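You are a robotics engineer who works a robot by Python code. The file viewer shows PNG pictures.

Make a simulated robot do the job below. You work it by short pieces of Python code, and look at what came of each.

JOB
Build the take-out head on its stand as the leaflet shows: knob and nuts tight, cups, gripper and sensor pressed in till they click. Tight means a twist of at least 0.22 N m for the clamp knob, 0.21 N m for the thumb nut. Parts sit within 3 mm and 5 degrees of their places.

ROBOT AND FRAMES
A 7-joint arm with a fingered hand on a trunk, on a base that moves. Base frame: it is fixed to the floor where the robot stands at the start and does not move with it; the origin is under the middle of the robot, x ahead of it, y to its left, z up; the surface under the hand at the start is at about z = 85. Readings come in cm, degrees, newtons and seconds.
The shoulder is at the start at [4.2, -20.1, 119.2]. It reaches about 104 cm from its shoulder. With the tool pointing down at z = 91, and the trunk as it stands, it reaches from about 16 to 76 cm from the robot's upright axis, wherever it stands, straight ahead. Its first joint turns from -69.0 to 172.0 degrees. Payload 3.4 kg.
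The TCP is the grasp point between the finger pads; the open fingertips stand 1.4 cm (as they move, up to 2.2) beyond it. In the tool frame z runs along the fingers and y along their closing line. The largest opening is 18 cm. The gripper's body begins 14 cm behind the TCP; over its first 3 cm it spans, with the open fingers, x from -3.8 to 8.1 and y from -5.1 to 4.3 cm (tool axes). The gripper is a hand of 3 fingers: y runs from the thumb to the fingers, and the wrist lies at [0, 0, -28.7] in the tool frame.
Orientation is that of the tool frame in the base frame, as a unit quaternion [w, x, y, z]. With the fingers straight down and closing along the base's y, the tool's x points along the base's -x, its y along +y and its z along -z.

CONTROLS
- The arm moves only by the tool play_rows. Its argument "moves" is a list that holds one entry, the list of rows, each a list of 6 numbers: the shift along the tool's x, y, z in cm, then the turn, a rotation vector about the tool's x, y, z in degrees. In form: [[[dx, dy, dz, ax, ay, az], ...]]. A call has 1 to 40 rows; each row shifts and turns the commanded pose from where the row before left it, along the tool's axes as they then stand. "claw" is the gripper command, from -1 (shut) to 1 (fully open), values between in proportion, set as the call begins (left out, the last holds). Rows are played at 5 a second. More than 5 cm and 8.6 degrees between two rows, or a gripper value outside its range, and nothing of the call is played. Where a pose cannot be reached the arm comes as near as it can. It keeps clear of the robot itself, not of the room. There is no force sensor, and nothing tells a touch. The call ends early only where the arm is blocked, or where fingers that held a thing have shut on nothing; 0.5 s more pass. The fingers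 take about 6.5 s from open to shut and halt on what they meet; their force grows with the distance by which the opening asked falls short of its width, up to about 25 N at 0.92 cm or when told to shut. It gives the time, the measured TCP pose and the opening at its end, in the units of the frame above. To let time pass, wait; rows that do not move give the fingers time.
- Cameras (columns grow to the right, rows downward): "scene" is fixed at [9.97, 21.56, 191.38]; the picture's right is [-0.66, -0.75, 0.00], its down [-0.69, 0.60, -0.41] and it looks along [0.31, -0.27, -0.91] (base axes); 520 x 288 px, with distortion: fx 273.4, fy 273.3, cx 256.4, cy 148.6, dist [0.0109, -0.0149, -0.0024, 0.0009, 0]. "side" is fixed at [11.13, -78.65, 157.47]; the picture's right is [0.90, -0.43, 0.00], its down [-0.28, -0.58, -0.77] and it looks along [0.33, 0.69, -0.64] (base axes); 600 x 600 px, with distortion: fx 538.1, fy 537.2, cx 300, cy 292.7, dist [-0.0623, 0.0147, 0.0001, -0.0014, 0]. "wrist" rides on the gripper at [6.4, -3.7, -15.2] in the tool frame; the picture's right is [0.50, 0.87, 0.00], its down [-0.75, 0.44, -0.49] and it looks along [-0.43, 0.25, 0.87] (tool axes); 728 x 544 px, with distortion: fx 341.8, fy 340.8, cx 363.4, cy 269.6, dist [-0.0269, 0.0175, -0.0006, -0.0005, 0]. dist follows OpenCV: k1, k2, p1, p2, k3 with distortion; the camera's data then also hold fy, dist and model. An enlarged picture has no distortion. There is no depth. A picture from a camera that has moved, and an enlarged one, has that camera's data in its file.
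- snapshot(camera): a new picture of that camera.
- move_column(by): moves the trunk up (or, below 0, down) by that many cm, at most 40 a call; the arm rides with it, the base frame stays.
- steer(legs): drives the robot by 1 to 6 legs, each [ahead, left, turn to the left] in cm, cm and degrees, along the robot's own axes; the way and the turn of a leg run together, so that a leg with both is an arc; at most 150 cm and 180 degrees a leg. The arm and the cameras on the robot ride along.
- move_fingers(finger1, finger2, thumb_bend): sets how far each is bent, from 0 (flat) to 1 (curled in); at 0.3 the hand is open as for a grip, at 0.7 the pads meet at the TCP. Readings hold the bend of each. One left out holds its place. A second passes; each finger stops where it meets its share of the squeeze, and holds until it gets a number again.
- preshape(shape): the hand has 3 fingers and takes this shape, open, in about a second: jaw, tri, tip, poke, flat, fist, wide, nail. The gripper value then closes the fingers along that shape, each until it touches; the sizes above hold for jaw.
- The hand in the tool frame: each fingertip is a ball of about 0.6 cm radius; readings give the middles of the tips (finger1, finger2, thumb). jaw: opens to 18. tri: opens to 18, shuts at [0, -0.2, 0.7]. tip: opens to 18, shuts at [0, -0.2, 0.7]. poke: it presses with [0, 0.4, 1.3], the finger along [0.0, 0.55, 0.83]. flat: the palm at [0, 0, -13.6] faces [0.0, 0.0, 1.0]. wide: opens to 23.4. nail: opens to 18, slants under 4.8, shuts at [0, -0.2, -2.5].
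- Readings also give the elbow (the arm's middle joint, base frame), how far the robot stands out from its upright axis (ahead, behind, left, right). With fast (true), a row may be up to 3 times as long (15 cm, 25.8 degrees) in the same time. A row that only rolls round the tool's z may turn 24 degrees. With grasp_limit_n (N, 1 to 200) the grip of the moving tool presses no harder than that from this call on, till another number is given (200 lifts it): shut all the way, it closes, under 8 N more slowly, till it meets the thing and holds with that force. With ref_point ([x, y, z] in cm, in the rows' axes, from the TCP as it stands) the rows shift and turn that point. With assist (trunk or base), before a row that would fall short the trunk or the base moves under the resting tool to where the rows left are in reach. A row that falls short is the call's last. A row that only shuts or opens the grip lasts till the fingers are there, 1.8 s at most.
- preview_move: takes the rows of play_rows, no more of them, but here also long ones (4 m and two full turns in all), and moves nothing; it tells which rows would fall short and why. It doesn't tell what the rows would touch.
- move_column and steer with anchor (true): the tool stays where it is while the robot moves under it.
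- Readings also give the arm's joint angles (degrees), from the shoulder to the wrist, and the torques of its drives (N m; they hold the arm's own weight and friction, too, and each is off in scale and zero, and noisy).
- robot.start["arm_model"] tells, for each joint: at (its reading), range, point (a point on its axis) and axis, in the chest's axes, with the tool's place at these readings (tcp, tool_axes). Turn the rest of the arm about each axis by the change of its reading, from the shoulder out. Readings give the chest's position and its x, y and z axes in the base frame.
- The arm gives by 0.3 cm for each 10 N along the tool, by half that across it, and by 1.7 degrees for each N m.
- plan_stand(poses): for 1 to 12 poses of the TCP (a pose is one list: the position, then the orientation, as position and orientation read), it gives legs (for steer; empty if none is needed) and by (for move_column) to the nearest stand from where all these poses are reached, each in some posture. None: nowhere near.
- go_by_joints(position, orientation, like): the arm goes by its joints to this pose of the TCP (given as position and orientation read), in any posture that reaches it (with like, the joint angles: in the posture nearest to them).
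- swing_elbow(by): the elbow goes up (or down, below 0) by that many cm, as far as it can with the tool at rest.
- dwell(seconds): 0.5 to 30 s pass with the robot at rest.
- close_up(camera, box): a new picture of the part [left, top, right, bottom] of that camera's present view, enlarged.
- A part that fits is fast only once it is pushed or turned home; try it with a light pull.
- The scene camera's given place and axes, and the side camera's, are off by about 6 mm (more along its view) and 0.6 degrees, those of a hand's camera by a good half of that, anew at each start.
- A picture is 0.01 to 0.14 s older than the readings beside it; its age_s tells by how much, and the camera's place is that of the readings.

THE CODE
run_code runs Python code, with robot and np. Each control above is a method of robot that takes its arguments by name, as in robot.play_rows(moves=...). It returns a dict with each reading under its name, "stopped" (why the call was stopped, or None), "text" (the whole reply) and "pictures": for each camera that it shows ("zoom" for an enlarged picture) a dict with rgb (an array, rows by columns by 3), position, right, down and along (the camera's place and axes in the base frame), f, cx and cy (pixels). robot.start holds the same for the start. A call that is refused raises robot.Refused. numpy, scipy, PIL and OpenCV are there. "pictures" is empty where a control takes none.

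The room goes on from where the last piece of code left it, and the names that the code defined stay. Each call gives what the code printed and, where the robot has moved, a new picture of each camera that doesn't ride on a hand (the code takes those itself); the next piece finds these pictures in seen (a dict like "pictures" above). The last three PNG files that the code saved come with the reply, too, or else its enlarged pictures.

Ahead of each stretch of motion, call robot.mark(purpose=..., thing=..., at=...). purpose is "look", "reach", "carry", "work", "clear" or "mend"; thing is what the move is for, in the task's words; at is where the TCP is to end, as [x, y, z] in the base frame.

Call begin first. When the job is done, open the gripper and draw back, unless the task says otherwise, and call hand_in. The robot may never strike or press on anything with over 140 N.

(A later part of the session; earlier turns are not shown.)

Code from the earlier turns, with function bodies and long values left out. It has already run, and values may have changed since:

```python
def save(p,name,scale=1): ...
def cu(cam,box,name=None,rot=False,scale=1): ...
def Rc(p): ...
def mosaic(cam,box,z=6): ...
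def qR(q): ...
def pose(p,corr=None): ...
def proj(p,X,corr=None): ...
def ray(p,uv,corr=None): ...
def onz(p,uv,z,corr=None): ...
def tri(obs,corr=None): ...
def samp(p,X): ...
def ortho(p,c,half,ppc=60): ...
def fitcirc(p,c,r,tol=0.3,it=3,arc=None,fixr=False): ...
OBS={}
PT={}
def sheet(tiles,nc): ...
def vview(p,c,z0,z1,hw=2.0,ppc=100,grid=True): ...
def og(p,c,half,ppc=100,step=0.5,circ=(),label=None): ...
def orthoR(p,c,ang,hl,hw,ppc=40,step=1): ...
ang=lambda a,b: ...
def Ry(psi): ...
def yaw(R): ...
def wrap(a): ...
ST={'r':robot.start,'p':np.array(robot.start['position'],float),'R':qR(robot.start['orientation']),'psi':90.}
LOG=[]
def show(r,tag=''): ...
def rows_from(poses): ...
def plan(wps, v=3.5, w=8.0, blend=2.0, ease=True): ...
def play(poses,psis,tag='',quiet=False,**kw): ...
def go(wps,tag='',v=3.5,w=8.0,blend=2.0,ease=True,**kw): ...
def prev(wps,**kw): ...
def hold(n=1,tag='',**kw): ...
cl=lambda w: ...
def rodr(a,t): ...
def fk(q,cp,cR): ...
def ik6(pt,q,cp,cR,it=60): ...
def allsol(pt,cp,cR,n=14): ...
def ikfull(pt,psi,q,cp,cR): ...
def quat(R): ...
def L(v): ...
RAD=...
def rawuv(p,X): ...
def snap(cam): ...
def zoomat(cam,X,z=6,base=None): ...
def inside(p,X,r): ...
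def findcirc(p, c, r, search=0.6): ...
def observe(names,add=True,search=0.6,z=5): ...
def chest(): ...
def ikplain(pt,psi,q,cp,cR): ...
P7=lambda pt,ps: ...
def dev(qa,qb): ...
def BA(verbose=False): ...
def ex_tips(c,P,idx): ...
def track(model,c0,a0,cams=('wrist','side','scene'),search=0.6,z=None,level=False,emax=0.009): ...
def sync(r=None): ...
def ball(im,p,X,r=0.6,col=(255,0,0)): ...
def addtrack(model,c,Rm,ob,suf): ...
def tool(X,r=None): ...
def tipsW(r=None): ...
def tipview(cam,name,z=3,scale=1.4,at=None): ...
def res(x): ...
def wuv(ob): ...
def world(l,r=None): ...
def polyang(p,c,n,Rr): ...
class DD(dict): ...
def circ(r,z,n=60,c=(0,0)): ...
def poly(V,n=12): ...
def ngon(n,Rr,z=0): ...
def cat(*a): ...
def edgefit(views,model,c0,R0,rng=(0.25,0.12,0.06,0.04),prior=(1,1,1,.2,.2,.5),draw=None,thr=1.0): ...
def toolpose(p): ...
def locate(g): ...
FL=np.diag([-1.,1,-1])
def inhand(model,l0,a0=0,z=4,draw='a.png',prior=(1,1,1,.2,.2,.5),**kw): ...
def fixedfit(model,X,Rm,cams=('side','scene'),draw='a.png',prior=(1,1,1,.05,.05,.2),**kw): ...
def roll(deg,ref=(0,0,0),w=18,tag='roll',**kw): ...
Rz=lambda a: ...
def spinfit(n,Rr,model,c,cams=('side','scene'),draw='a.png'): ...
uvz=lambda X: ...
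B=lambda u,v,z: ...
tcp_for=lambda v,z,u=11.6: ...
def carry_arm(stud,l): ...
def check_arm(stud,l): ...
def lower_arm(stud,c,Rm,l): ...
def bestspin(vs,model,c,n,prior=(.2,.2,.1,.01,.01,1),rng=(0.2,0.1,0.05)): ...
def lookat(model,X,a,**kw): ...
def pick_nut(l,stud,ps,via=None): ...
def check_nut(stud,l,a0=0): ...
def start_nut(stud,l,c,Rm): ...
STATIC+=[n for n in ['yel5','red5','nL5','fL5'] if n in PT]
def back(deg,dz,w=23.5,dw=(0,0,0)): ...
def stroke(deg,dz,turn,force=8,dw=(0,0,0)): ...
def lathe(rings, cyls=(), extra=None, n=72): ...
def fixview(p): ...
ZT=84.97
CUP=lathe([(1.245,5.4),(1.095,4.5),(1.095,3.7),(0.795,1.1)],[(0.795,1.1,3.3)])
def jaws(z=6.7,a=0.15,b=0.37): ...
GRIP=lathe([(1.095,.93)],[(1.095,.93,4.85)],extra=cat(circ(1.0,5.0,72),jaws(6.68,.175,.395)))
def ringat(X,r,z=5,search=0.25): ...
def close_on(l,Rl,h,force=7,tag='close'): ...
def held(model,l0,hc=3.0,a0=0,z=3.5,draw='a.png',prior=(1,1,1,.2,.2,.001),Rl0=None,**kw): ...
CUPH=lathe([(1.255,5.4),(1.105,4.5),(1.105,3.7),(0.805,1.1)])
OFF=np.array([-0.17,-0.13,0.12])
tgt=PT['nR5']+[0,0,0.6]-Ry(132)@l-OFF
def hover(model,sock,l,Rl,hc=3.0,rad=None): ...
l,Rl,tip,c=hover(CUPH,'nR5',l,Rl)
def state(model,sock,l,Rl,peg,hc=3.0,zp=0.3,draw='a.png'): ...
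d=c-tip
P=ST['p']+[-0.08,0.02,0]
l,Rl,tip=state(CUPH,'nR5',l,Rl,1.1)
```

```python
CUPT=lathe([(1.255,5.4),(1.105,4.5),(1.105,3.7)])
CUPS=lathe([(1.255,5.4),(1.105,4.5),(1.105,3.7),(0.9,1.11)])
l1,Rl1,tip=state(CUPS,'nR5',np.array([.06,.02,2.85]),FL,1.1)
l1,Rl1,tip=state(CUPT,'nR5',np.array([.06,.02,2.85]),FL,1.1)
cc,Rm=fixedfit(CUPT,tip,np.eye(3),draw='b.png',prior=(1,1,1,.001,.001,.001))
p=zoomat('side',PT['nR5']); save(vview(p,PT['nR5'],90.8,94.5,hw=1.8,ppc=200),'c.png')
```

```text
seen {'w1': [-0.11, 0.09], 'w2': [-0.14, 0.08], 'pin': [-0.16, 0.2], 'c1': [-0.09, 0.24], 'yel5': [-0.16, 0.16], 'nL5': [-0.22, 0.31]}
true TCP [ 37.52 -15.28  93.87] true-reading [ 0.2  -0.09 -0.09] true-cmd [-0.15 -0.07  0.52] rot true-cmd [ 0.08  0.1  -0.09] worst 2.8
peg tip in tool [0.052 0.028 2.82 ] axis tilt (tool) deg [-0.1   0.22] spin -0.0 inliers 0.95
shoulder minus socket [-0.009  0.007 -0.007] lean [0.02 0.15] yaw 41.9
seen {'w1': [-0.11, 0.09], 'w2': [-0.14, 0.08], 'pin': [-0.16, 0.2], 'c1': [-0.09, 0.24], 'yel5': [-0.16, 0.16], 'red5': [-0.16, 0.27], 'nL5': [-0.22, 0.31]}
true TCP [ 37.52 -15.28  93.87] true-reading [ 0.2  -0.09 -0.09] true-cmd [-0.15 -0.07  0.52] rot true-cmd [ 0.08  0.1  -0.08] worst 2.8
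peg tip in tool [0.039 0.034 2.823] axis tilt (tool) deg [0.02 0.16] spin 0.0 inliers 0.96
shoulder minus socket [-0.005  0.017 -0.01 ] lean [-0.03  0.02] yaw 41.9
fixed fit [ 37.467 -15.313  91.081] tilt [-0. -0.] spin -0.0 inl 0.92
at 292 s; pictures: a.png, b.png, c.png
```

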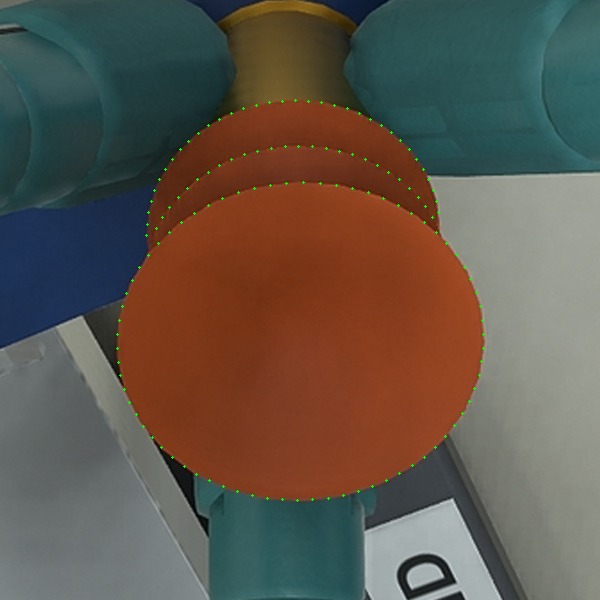

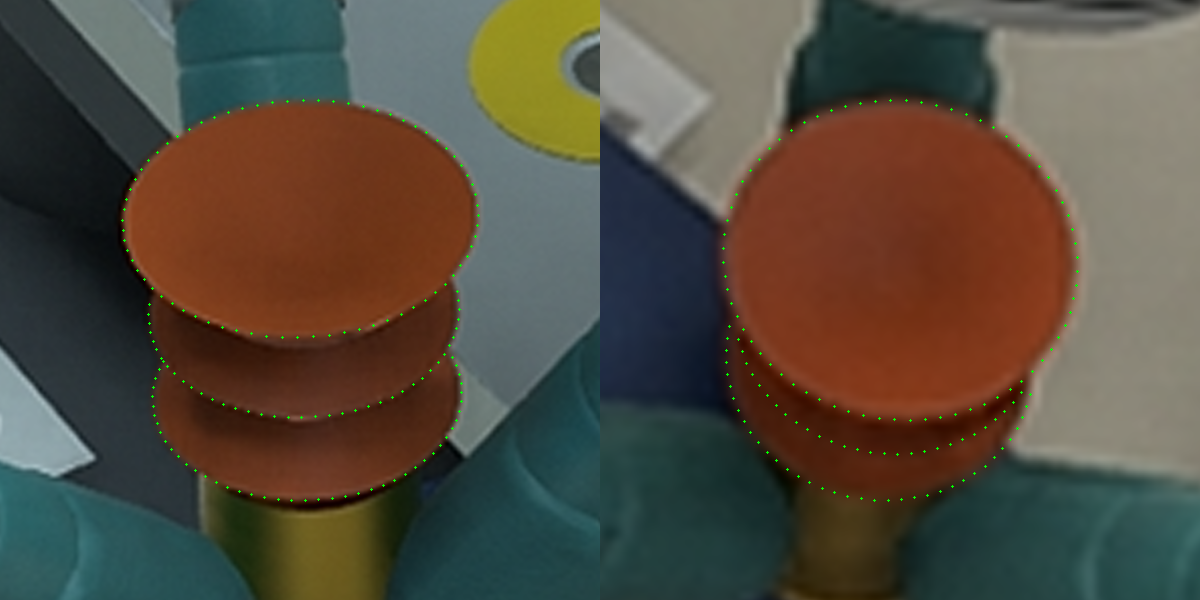

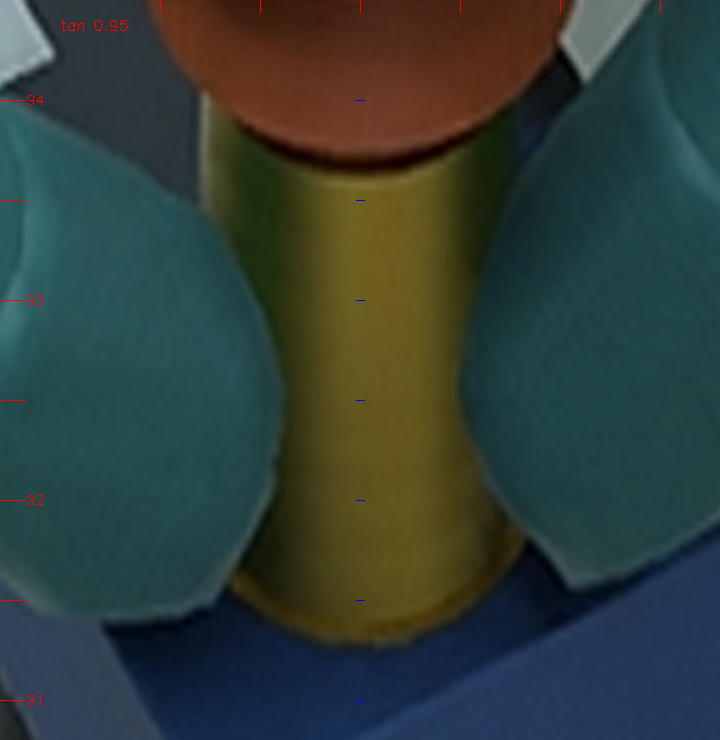

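```python
go([(ST['p']+[0,0,0.6],132)],'pull',v=0.3)
l,Rl,tip=state(CUPT,'nR5',l1,FL,1.1)
cc,Rm=fixedfit(CUPT,tip,np.eye(3),draw='b.png',prior=(1,1,1,.001,.001,.001))
p=zoomat('side',PT['nR5']); save(vview(p,PT['nR5'],90.8,94.5,hw=1.8,ppc=150),'c.png')
```

```text
pull t 292.8 pos [37.64, -15.11, 93.97] err [-0.03  0.1   0.01] rot err [ 0.07  0.15 -0.06] psi 132.0 w 1.27 stop None
   q [83.0, 49.5, -107.7, 116.2, -105.0, 71.7, 117.9] tq [18.84, 1.35, 8.2, 3.36, 1.07, 0.64, 0.19] tips [[1.06, 0.6, 0.7], [-0.87, 0.61, 0.69], [0.02, -1.05, 0.73]]
seen {'w1': [-0.05, 0.14], 'w2': [-0.04, 0.13], 'pin': [-0.05, 0.09], 'c1': [-0.05, 0.11], 'yel5': [-0.05, 0.07], 'nL5': [-0.06, 0.08]}
true TCP [ 37.51 -15.3   93.97] true-reading [ 0.02 -0.09  0.04] true-cmd [-0.16 -0.09  0.02] rot true-cmd [ 0.1   0.14 -0.06] worst 1.3
peg tip in tool [0.012 0.036 2.923] axis tilt (tool) deg [0.06 0.2 ] spin 0.0 inliers 0.95
shoulder minus socket [-0.001  0.014 -0.011] lean [-0.04  0.01] yaw 41.9
fixed fit [ 37.465 -15.314  91.081] tilt [-0. -0.] spin -0.0 inl 0.91
at 293 s; pictures: scene, side, a.png, b.png, c.png
```

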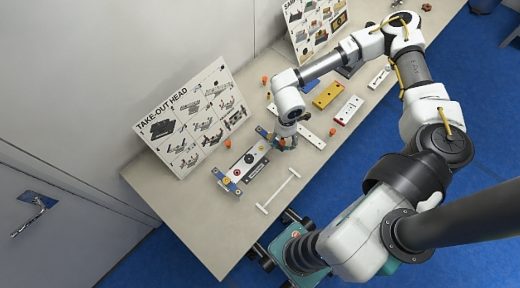

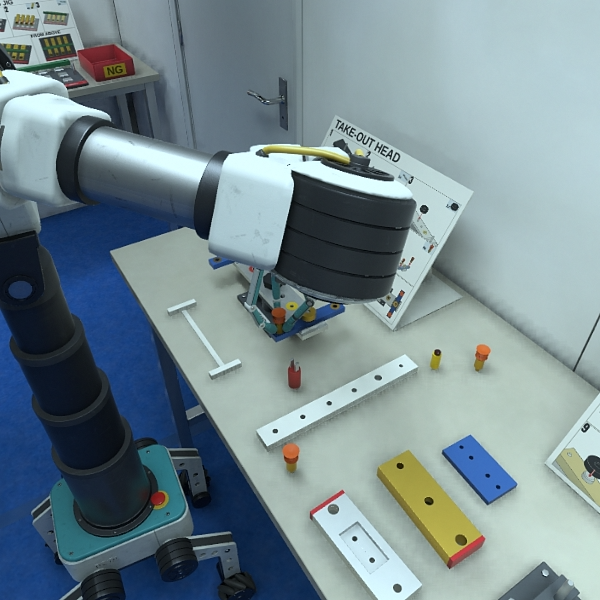

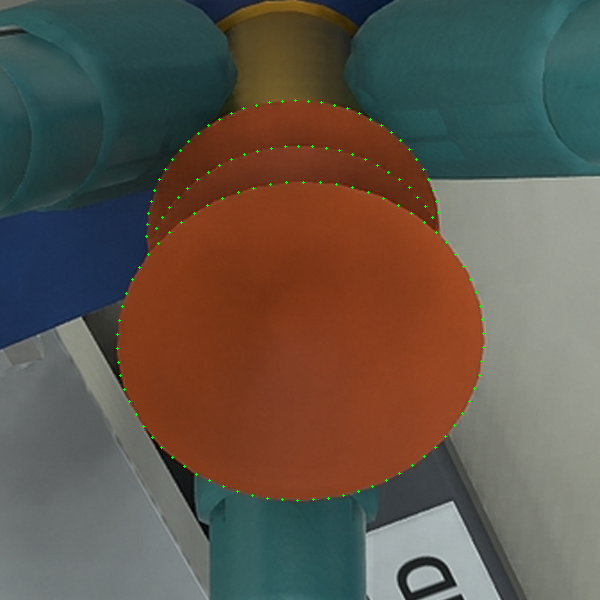

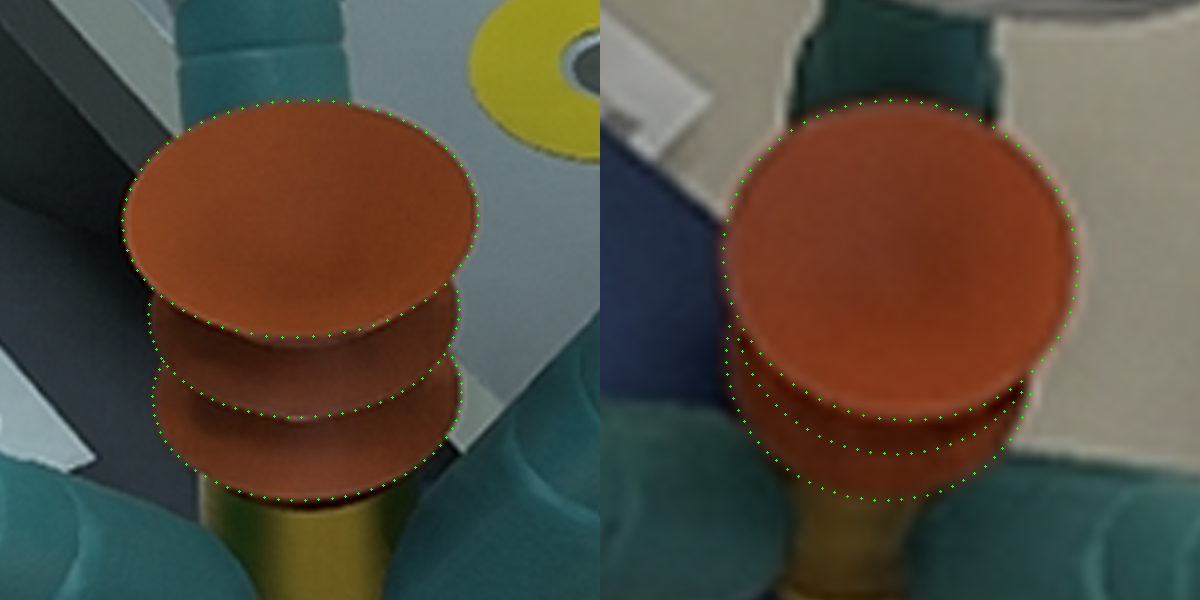

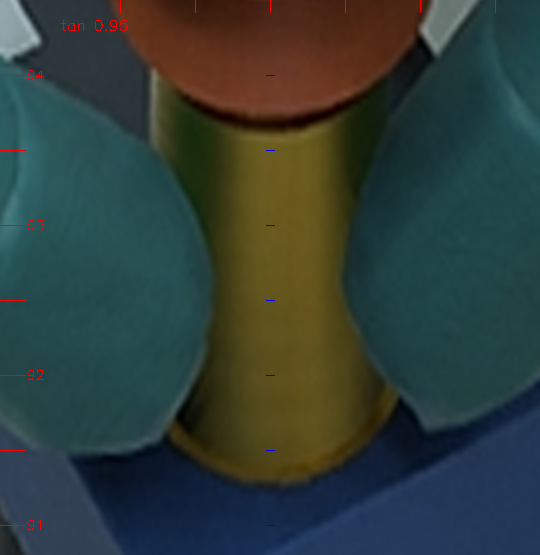

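```python
def landmark(n,X,r): PT[n]=np.array(X,float); RAD[n]=r; OBS[n]=[]; STATIC.append(n)
landmark('k1',[37.467,-15.29,96.46],RAD['c1'])
OFF=np.array([-0.20,-0.12,0.13])
robot.mark(purpose='clear',thing='first cup',at=np.r_[ST['p'][:2],98.6].round(2).tolist())
hold(1,'open',claw=cl(4.0))
c=PT['c3']-OFF
robot.mark(purpose='reach',thing='second cup',at=[round(c[0],2),round(c[1],2),87.8])
go([(np.r_[ST['p'][:2],99.6],132),(np.r_[ST['p'][:2]*.6+c[:2]*.4,99.0],132),(np.r_[c[:2],95],132),(np.r_[c[:2],92.3],132)],'over c3',v=3.2,blend=1.8)
g=observe(STATIC,z=3.5); locate(g)
l,Rl=lookat(CUP,np.r_[PT['c3'][:2],ZT],0,prior=(1,1,.03,.002,.002,.001),z=3); print('cup from tool',(ST['true'][1]@(l+Rl@[0,0,2.25])).round(3))
save(snap('wrist'),'b.png')
```

```text
open t 294.1 pos [37.53, -15.18, 94.27] err [-0.14  0.03  0.31] rot err [ 0.    0.   -0.06] psi 132.0 w 3.93 stop None
   q [83.2, 49.5, -107.6, 116.2, -104.9, 71.9, 117.9] tq [18.2, 0.61, 8.14, 3.1, 0.84, -0.01, 0.12] tips [[2.22, 1.33, 0.71], [-2.25, 1.28, 0.77], [0.0, -2.54, 0.73]]
over c3 t 297.0 pos [29.43, -37.21, 92.46] err [-0.08  0.06  0.16] rot err [ 0.11  0.04 -0.06] psi 132.0 w 3.98 stop None
   q [79.8, 88.0, -110.1, 121.1, -107.4, 64.7, 85.2] tq [7.62, 2.41, 6.92, 2.98, 0.81, -0.2, 0.14] tips [[2.22, 1.33, 0.71], [-2.25, 1.28, 0.77], [0.0, -2.54, 0.73]]
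seen {'w3': [-0.01, -0.06], 'w4': [-0.0, -0.06], 'w5': [0.01, -0.06], 'w6': [0.02, -0.06], 'c3': [0.02, -0.03], 'y1': [0.02, -0.02], 'v1': [0.02, -0.01], 'yel5': [-0.03, -0.15]}
true TCP [ 29.35 -37.35  92.45] true-reading [-0.02  0.01  0.04] true-cmd [-0.15 -0.08  0.15] rot true-cmd [ 0.05  0.13 -0.05] worst 0.8
in tool [ 0.065 -0.018  7.459] axis tilt deg [0.03 0.07] spin -42.0 inliers 0.97
cup from tool [-0.051 -0.051 -5.209]
at 297 s; pictures: scene, side, a.png, b.png
```

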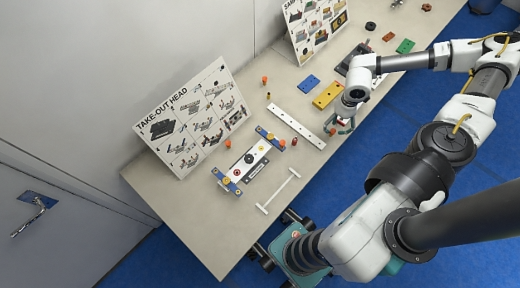

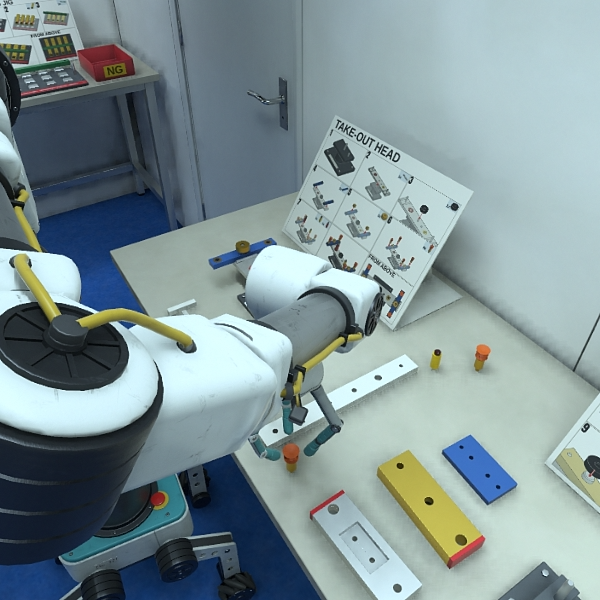

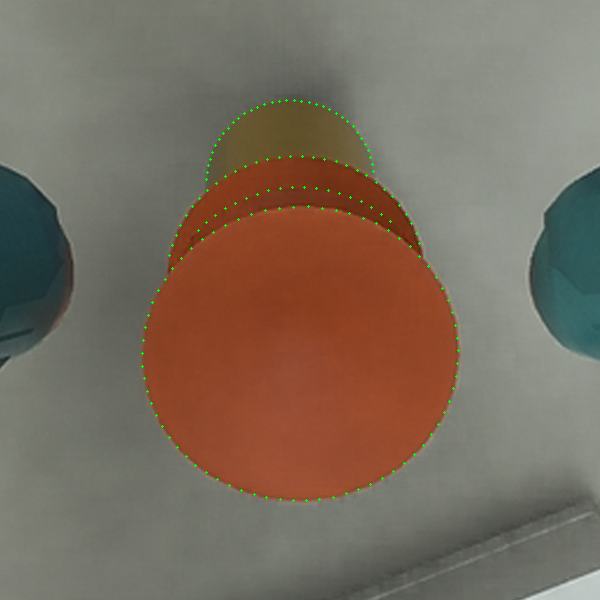

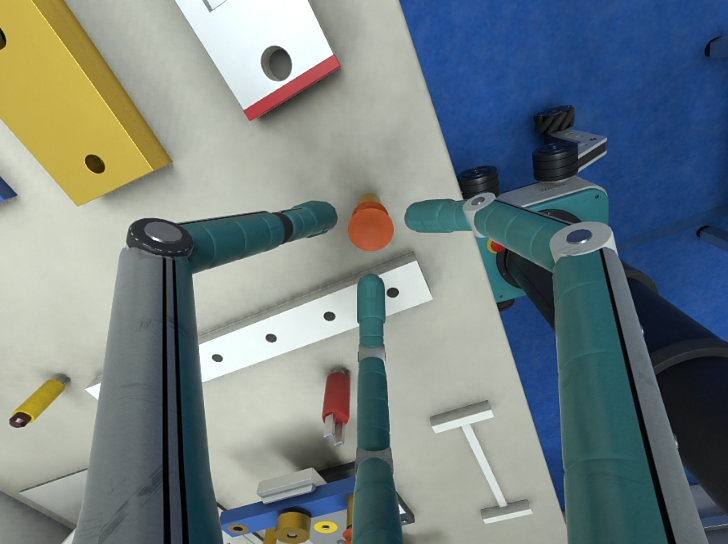

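```python
CH=np.array([0.05,0.02,0])
def pick(model,name,l,Rl,h,modelH,a=0,force=7):
    T,R=ST['true']; psi=ST['psi']
    d=R@(l+Rl@[0,0,h]-CH-[0,0,0.7]); tgt=ST['p']+d; X=T+R@l
    go([(np.r_[tgt[:2],ST['p'][2]-0.8],psi),(tgt,psi)],'down',v=1.5,blend=.5)
    g=observe(STATIC,z=3.5); T=locate(g); R=ST['true'][1]
    l,Rl=held(modelH,R.T@(np.r_[X[:2],ZT]-T),Rl0=Rl,prior=(1,1,.01,.002,.002,.001 if model is not GRIP else .1))
    e=l+Rl@[0,0,h]-CH; print('grip point off chuck centre',e.round(3))
    assert np.hypot(*e[:2])<0.3
    close_on(l-CH,Rl,h,force)
    if name in STATIC: STATIC.remove(name)
    return held(modelH,np.r_[CH[:2],l[2]],Rl0=Rl,prior=(1,1,.1,.2,.2,.001 if model is not GRIP else .1))
print(ST['r']['elbow'])
l,Rl=pick(CUP,'c3',l,Rl,2.25,CUPH)
```

```text
[6.02, -58.24, 137.53]
down t 298.6 pos [29.24, -37.37, 88.03] err [-0.27 -0.06  0.24] rot err [ 0.07  0.15 -0.06] psi 132.0 w 3.98 stop None
   q [75.3, 84.3, -112.2, 117.2, -110.6, 58.8, 87.1] tq [8.38, 4.01, 6.05, 2.87, 0.75, -0.18, 0.13] tips [[2.22, 1.33, 0.71], [-2.25, 1.28, 0.77], [0.0, -2.54, 0.73]]
seen {'w1': [0.07, 0.06], 'w4': [-0.0, 0.02], 'w5': [-0.02, 0.01], 'w6': [-0.03, 0.0], 'c3': [-0.03, 0.0], 'y1': [0.05, -0.01], 'v1': [-0.02, -0.02]}
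true TCP [ 29.21 -37.41  88.07] true-reading [ 0.03  0.02 -0.04] true-cmd [-0.3  -0.1   0.28] rot true-cmd [ 0.08  0.18 -0.05] worst 1.1
peg tip in tool [-0.091 -0.058  3.107] axis tilt (tool) deg [0.1  0.12] spin -42.0 inliers 0.93
grip point off chuck centre [-0.137 -0.073  0.857]
close t 300.6 pos [29.42, -37.29, 87.98] err [-0.24 -0.02  0.19] rot err [ 0.11  0.04 -0.06] psi 132.0 w 1.41 stop None
   q [75.3, 84.0, -112.1, 116.9, -110.5, 58.7, 87.2] tq [8.94, 3.99, 6.54, 3.59, 0.81, -0.07, 0.1] tips [[1.02, 0.58, 0.63], [-1.02, 0.55, 0.75], [0.01, -1.37, 0.68]]
peg tip in tool [ 0.058 -0.044  3.038] axis tilt (tool) deg [-0.32  0.23] spin -42.0 inliers 0.93
at 301 s; pictures: scene, side, a.png
```

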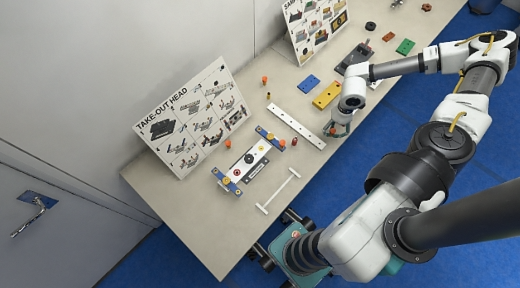

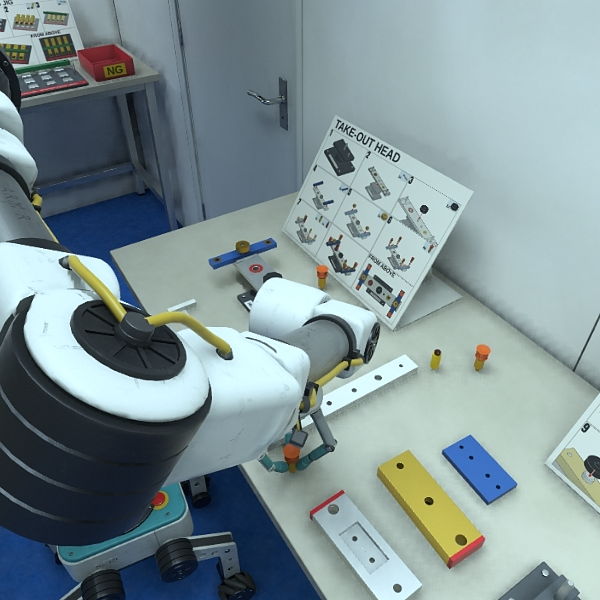

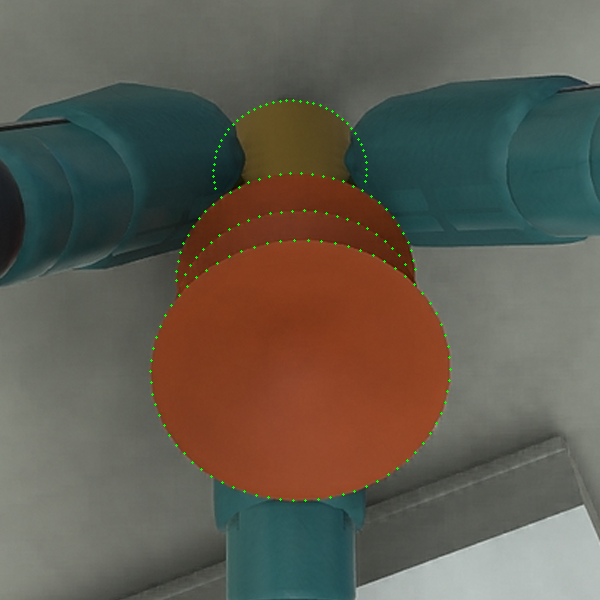

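```python
for tag,s in LOG:
    if s['p'][1]>5 and 92<s['p'][2]<99: print(tag,s['p'].round(1),round(s['psi']),(np.array(s['r']['position'])-s['p']).round(2),s['r']['joint angles'][6])
OFF=np.array([-0.17,-0.05,0.14]); psi=140
tgt=PT['nL5']+[0,0,0.55]-Ry(psi)@l-OFF
wps=[(np.r_[ST['p'][:2],92],132),([31,-23,99.5],134),([33,-4,99.5],138),(np.r_[tgt[:2],97.8],psi),(tgt,psi)]
r=prev(wps,v=3.2,blend=2.5)
```

```text
lean [37.   8.9 94.3] 187 [ 0.08  0.   -0.03] 103.8
carry [40.6  9.5 95.6] 277 [ 0.02 -0.11 -0.12] -12.0
on [40.5  9.7 93. ] 277 [ 0.11 -0.08 -0.14] -12.3
open [40.5  9.7 93. ] 277 [ 0.27 -0.08 -0.04] -12.4
carry [40.5 10.2 95.7] 424 [ 0.11 -0.13 -0.15] -159.5
on [40.5 10.4 94.9] 424 [ 0.1  -0.05 -0.15] -159.5
on [40.5 10.4 94.2] 424 [ 0.05 -0.07 -0.05] -159.7
roll [40.5 10.4 94.2] 94 [ 0.11  0.01 -0.15] 166.8
open [40.5 10.4 94.2] 94 [ 0.15 -0.02 -0.14] 166.7
back [40.5 10.4 94.1] 424 [ 0.12  0.01 -0.15] -159.8
close [40.5 10.4 94.1] 424 [ 0.08 -0.04 -0.12] -159.8
roll [40.5 10.4 94.1] 94 [ 0.08 -0.02 -0.17] 166.6
open [40.5 10.4 94.1] 94 [0.14 0.   0.01] 166.5
back [40.5 10.4 94. ] 424 [ 0.17  0.   -0.17] -160.2
close [40.5 10.4 94. ] 424 [ 0.15  0.01 -0.2 ] -160.1
roll [40.5 10.4 94. ] 94 [ 0.13  0.02 -0.19] 166.6
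open [40.5 10.4 94. ] 94 [ 0.07 -0.08  0.02] 166.6
back [40.5 10.4 94. ] 367 [ 0.06 -0.11 -0.11] -103.1
close [40.5 10.4 94. ] 367 [ 0.04 -0.19  0.  ] -102.9
roll [40.5 10.4 94. ] 232 [ 0.04 -0.07 -0.25] 31.1
roll [40.5 10.4 94. ] 207 [ 0.07 -0.1  -0.24] 55.8
roll [40.5 10.4 94. ] 192 [ 0.23 -0.21 -0.13] 70.5
roll [40.5 10.4 94. ] 180 [ 1.91 -0.08 -0.18] 82.5
off [41.9  9.8 98.3] 190 [-0.71  0.    0.  ] 71.8
20 every row is in reach
fingertips at the last pose, as now bent (base frame): [[33.6, 9.4, 95.0], [35.0, 10.9, 95.0], [35.7, 9.0, 95.1]]
at 301 s; pictures: scene, side
```

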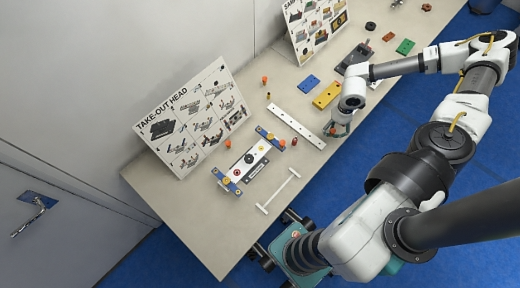

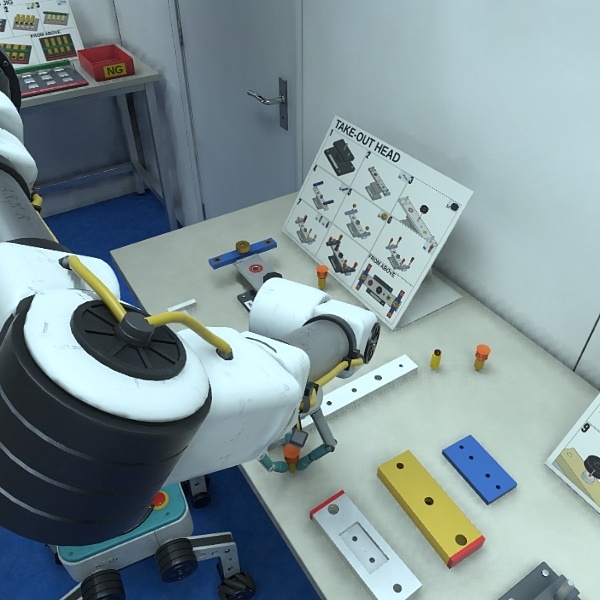

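```python
OFF=np.array([0.05,-0.05,-0.1])
tgt=PT['nL5']+[0,0,0.55]-Ry(psi)@l-OFF
wps=[(np.r_[ST['p'][:2],92],132),([31,-23,99.5],134),([33,-4,99.5],138),(np.r_[tgt[:2],98],psi),(tgt,psi)]
robot.mark(purpose='carry',thing='second cup',at=(tgt-[0,0,1.65]).round(2).tolist())
go(wps,'carry',v=3.2,blend=2.5,claw=-1,grasp_limit_n=12)
l,Rl,tip,c=hover(CUPH,'nL5',l,Rl)
cc,Rm=fixedfit(CUP,tip,np.eye(3),draw='c.png',prior=(1,1,1,.05,.05,.001))
```

```text
carry t 305.1 pos [34.37, 9.85, 96.09] err [-0.18  0.11  0.24] rot err [ 0.1  -0.21 -0.46] psi 140.0 w 1.37 stop None
   q [81.4, 11.0, -102.4, 102.8, -101.9, 78.4, 134.5] tq [20.91, -0.41, 8.84, 3.02, 0.93, -0.13, 0.18] tips [[1.12, 0.63, 0.7], [-0.85, 0.52, 0.7], [-0.01, -1.23, 0.57]]
seen {'red5': [0.02, -0.03]}
true TCP [34.32  9.62 96.11] true-reading [-0.02  0.03 -0.  ] true-cmd [-0.23 -0.11  0.26] rot true-cmd [ 0.05 -0.11 -0.4 ] worst 0.4
peg tip in tool [ 0.096 -0.063  3.029] axis tilt (tool) deg [0.04 0.31] spin -42.0 inliers 0.95
ring [34.591  9.61  92.16 ] r 0.904 e 0.0047
peg tip [34.314  9.512 93.08 ] minus socket (map) [-0.286 -0.101  0.92 ] minus socket (seen) [-0.277 -0.098  0.92 ] lean [-0.37  0.13]
fixed fit [34.32   9.507 93.157] tilt [-0.3 -0.1] spin -0.0 inl 0.78
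at 305 s; pictures: scene, side, a.png, b.png, c.png
```

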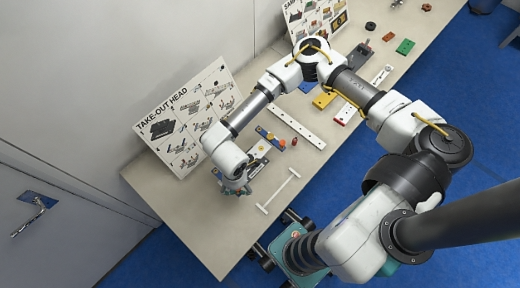

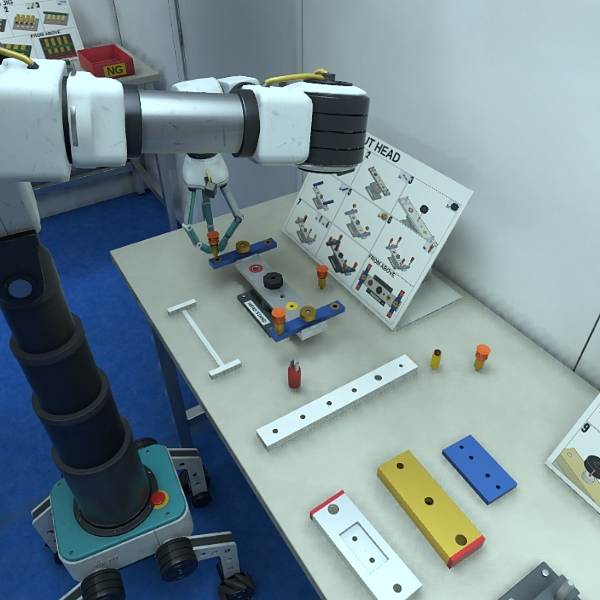

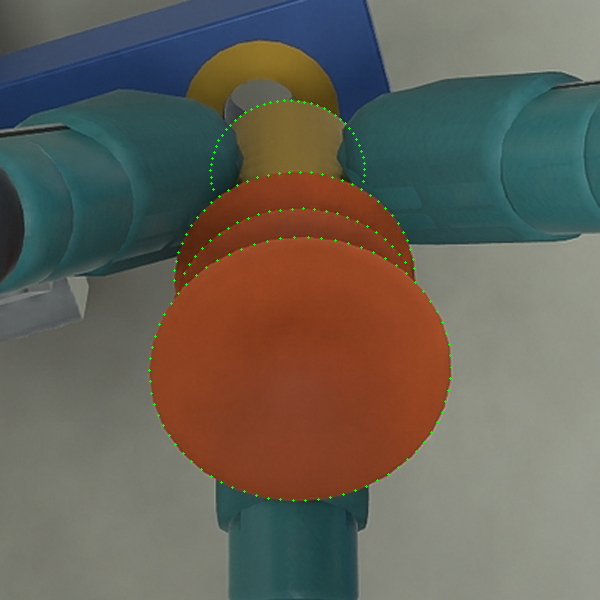

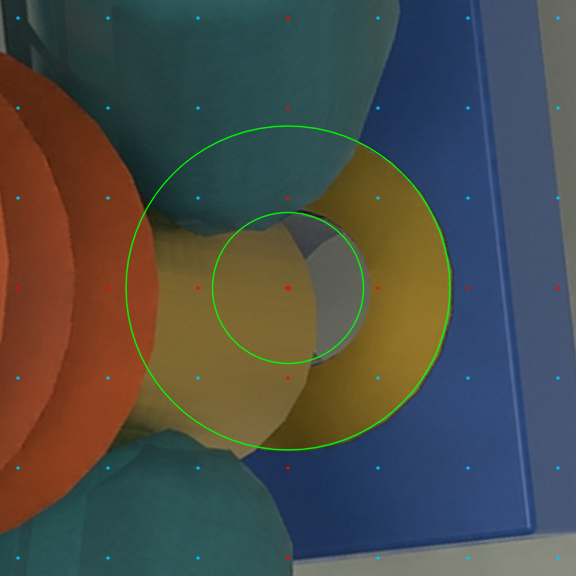

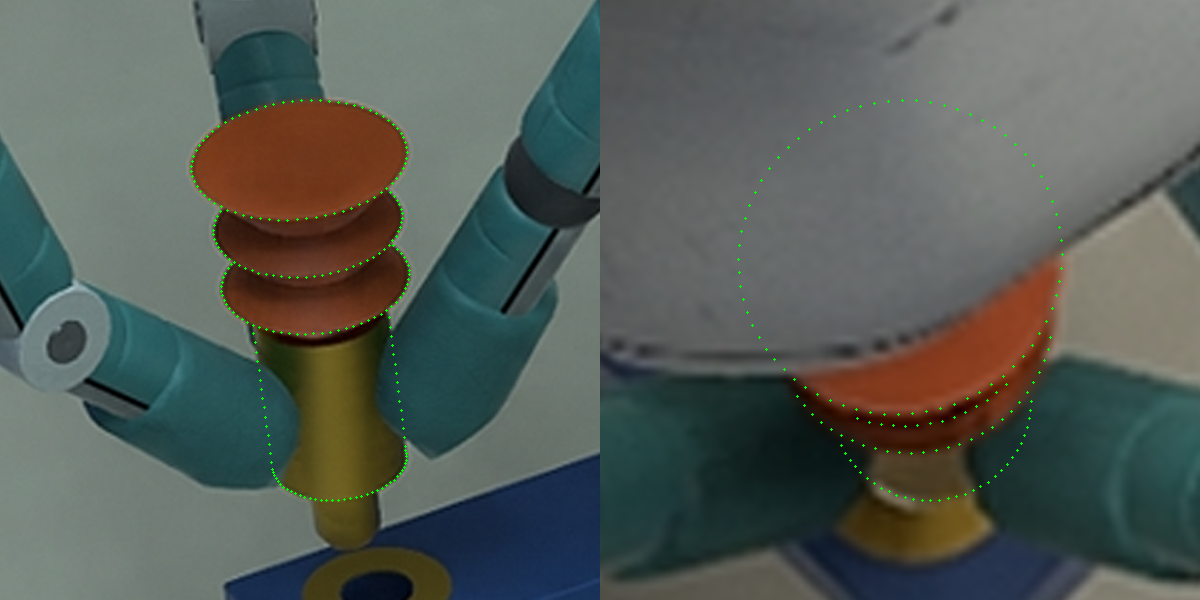

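```python
def approach(c,tip,h=0.15):
    d=c-tip; go([(ST['p']+d+[0,0,h],ST['psi'])],'mouth',v=0.5)
approach(c,tip)
l,Rl,tip,c=hover(CUPH,'nL5',l,Rl)
```

```text
mouth t 306.3 pos [34.79, 9.95, 95.36] err [-0.04  0.12  0.28] rot err [ 0.1  -0.21 -0.46] psi 140.0 w 1.37 stop None
   q [80.7, 10.8, -102.8, 101.6, -102.5, 77.8, 133.7] tq [21.09, -1.5, 8.66, 2.48, 0.84, -0.09, 0.08] tips [[1.12, 0.63, 0.7], [-0.85, 0.52, 0.7], [-0.01, -1.23, 0.57]]
seen {'red5': [0.0, 0.05]}
true TCP [34.76  9.76 95.24] true-reading [-0.   -0.04 -0.01] true-cmd [-0.07 -0.08  0.16] rot true-cmd [ 0.08 -0.07 -0.55] worst 0.6
peg tip in tool [ 0.09  -0.068  3.029] axis tilt (tool) deg [0.03 0.33] spin -42.0 inliers 0.94
ring [34.602  9.633 92.16 ] r 0.908 e 0.0082
peg tip [34.755  9.647 92.212] minus socket (map) [0.155 0.033 0.052] minus socket (seen) [0.153 0.014 0.052] lean [-0.35  0.11]
at 306 s; pictures: scene, side, a.png, b.png
```

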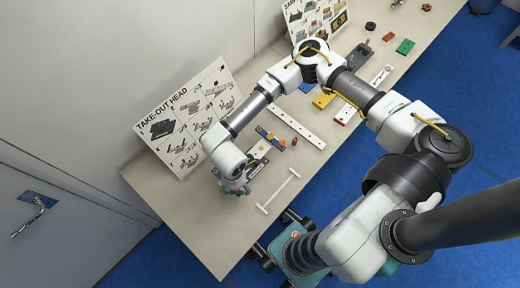

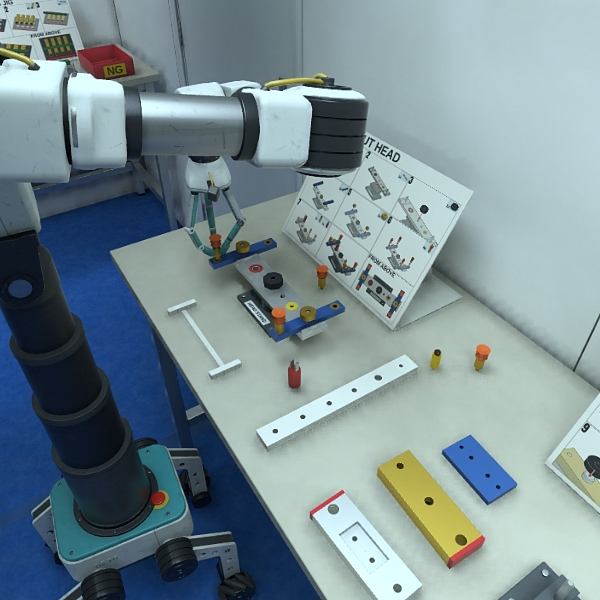

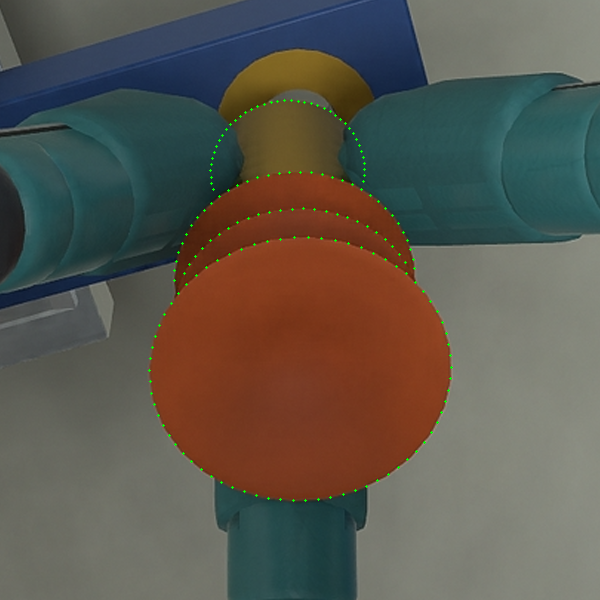

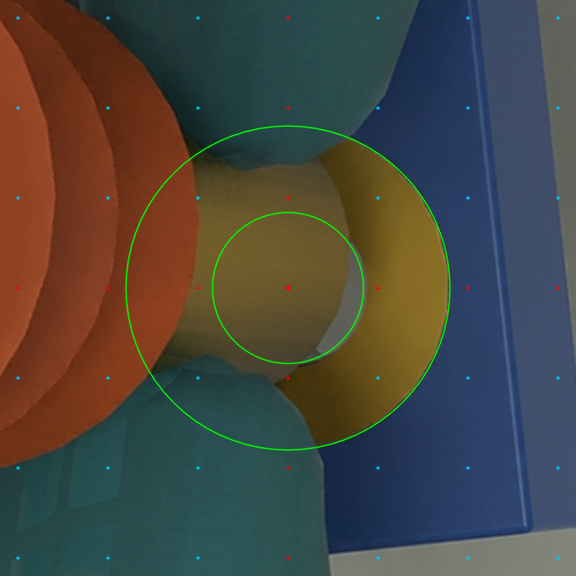

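```python
def press(thing,c,tip,peg,extra=0.42,gain=0.85):
    d=c-tip; P=ST['p']+np.r_[d[:2]*gain,0]; E=P+[0,0,d[2]-peg-extra]; psi=ST['psi']
    robot.mark(purpose='work',thing=thing,at=E.round(2).tolist())
    go([(P+[0,0,min(d[2],0)*0.8-0.02],psi),(E,psi)],'press',v=0.28,blend=.05)
press('second cup',c,tip,1.1)
l,Rl,tip=state(CUPT,'nL5',l,Rl,1.1)
cc,Rm=fixedfit(CUPT,tip,np.eye(3),cams=('side',),draw='b.png',prior=(.02,.02,1,.001,.001,.001))
p=zoomat('side',PT['nL5']); save(vview(p,PT['nL5'],90.8,94.5,hw=1.8,ppc=150),'c.png')
```

```text
press t 308.2 pos [34.67, 9.98, 94.05] err [-0.03  0.16  0.54] rot err [ 0.2  -0.16 -0.46] psi 140.0 w 1.37 stop None
   q [79.6, 10.6, -103.6, 100.9, -103.6, 77.0, 133.6] tq [18.34, -1.41, 6.96, 2.15, 0.42, -0.26, 0.17] tips [[1.12, 0.63, 0.7], [-0.85, 0.52, 0.7], [-0.01, -1.23, 0.57]]
seen {'red5': [0.08, -0.02]}
true TCP [34.61  9.73 93.98] true-reading [-0.07  0.02 -0.02] true-cmd [-0.09 -0.09  0.48] rot true-cmd [ 0.12 -0.16 -0.43] worst 0.9
peg tip in tool [ 0.098 -0.059  2.962] axis tilt (tool) deg [-0.14  0.14] spin -42.0 inliers 0.98
shoulder minus socket [-0.     0.015 -0.04 ] lean [-0.17  0.08] yaw 7.6
fixed fit [34.604  9.628 91.06 ] tilt [-0.  0.] spin 0.0 inl 0.94
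at 308 s; pictures: scene, side, a.png, b.png, c.png
```

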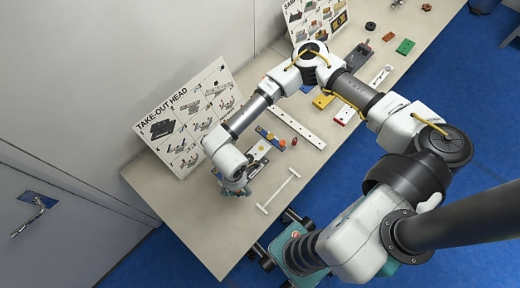

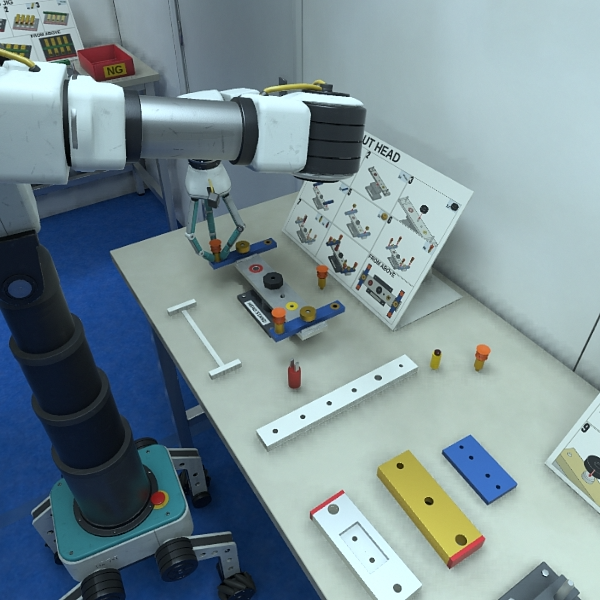

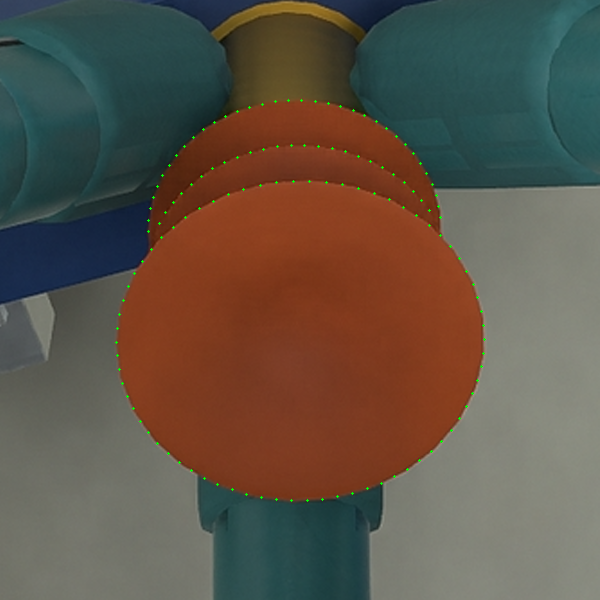

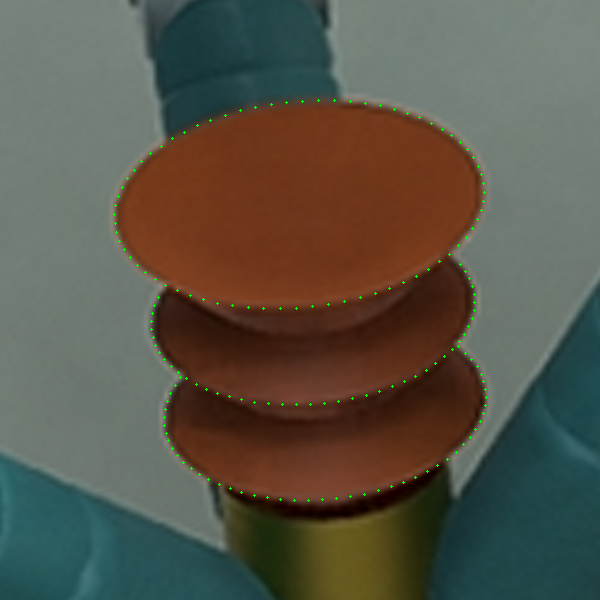

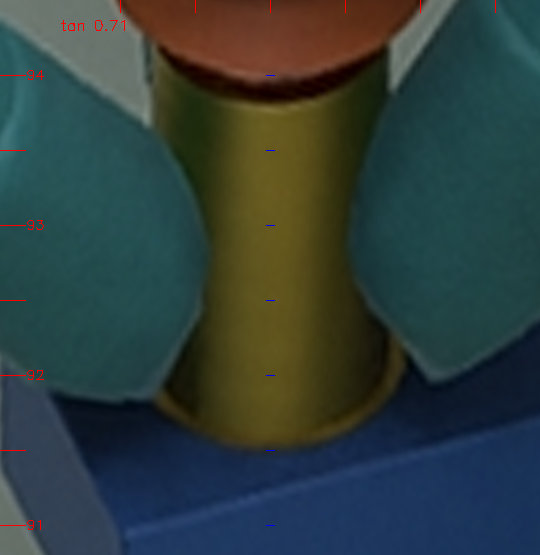

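```python
tip0=tip.copy()
go([(ST['p']+[0,0,0.62],ST['psi'])],'pull',v=0.32)
l,Rl,tip=state(CUPT,'nL5',l,Rl,1.1)
cc,Rm=fixedfit(CUPT,tip0,np.eye(3),cams=('side',),draw='b.png',prior=(.02,.02,1,.001,.001,.001))
p=zoomat('side',PT['nL5']); save(vview(p,PT['nL5'],90.8,94.5,hw=1.8,ppc=150),'c.png')
```

```text
pull t 309.2 pos [34.61, 9.9, 94.25] err [-0.09  0.08  0.12] rot err [ 0.05 -0.1  -0.46] psi 140.0 w 1.39 stop None
   q [79.6, 10.7, -103.5, 101.0, -103.5, 77.1, 133.6] tq [22.62, -0.22, 9.5, 3.08, 1.11, 0.21, 0.12] tips [[1.12, 0.63, 0.7], [-0.85, 0.52, 0.7], [-0.01, -1.23, 0.57]]
seen {'red5': [0.02, 0.11]}
true TCP [34.61  9.73 94.1 ] true-reading [-0.01 -0.11 -0.01] true-cmd [-0.09 -0.09 -0.02] rot true-cmd [ 0.   -0.   -0.51] worst 1.5
peg tip in tool [ 0.091 -0.043  3.036] axis tilt (tool) deg [-0.07  0.1 ] spin -42.0 inliers 0.98
shoulder minus socket [-0.012  0.025  0.006] lean [-0.03  0.12] yaw 7.5
fixed fit [34.605  9.627 91.06 ] tilt [0. 0.] spin -0.0 inl 0.95
at 309 s; pictures: scene, side, a.png, b.png, c.png
```

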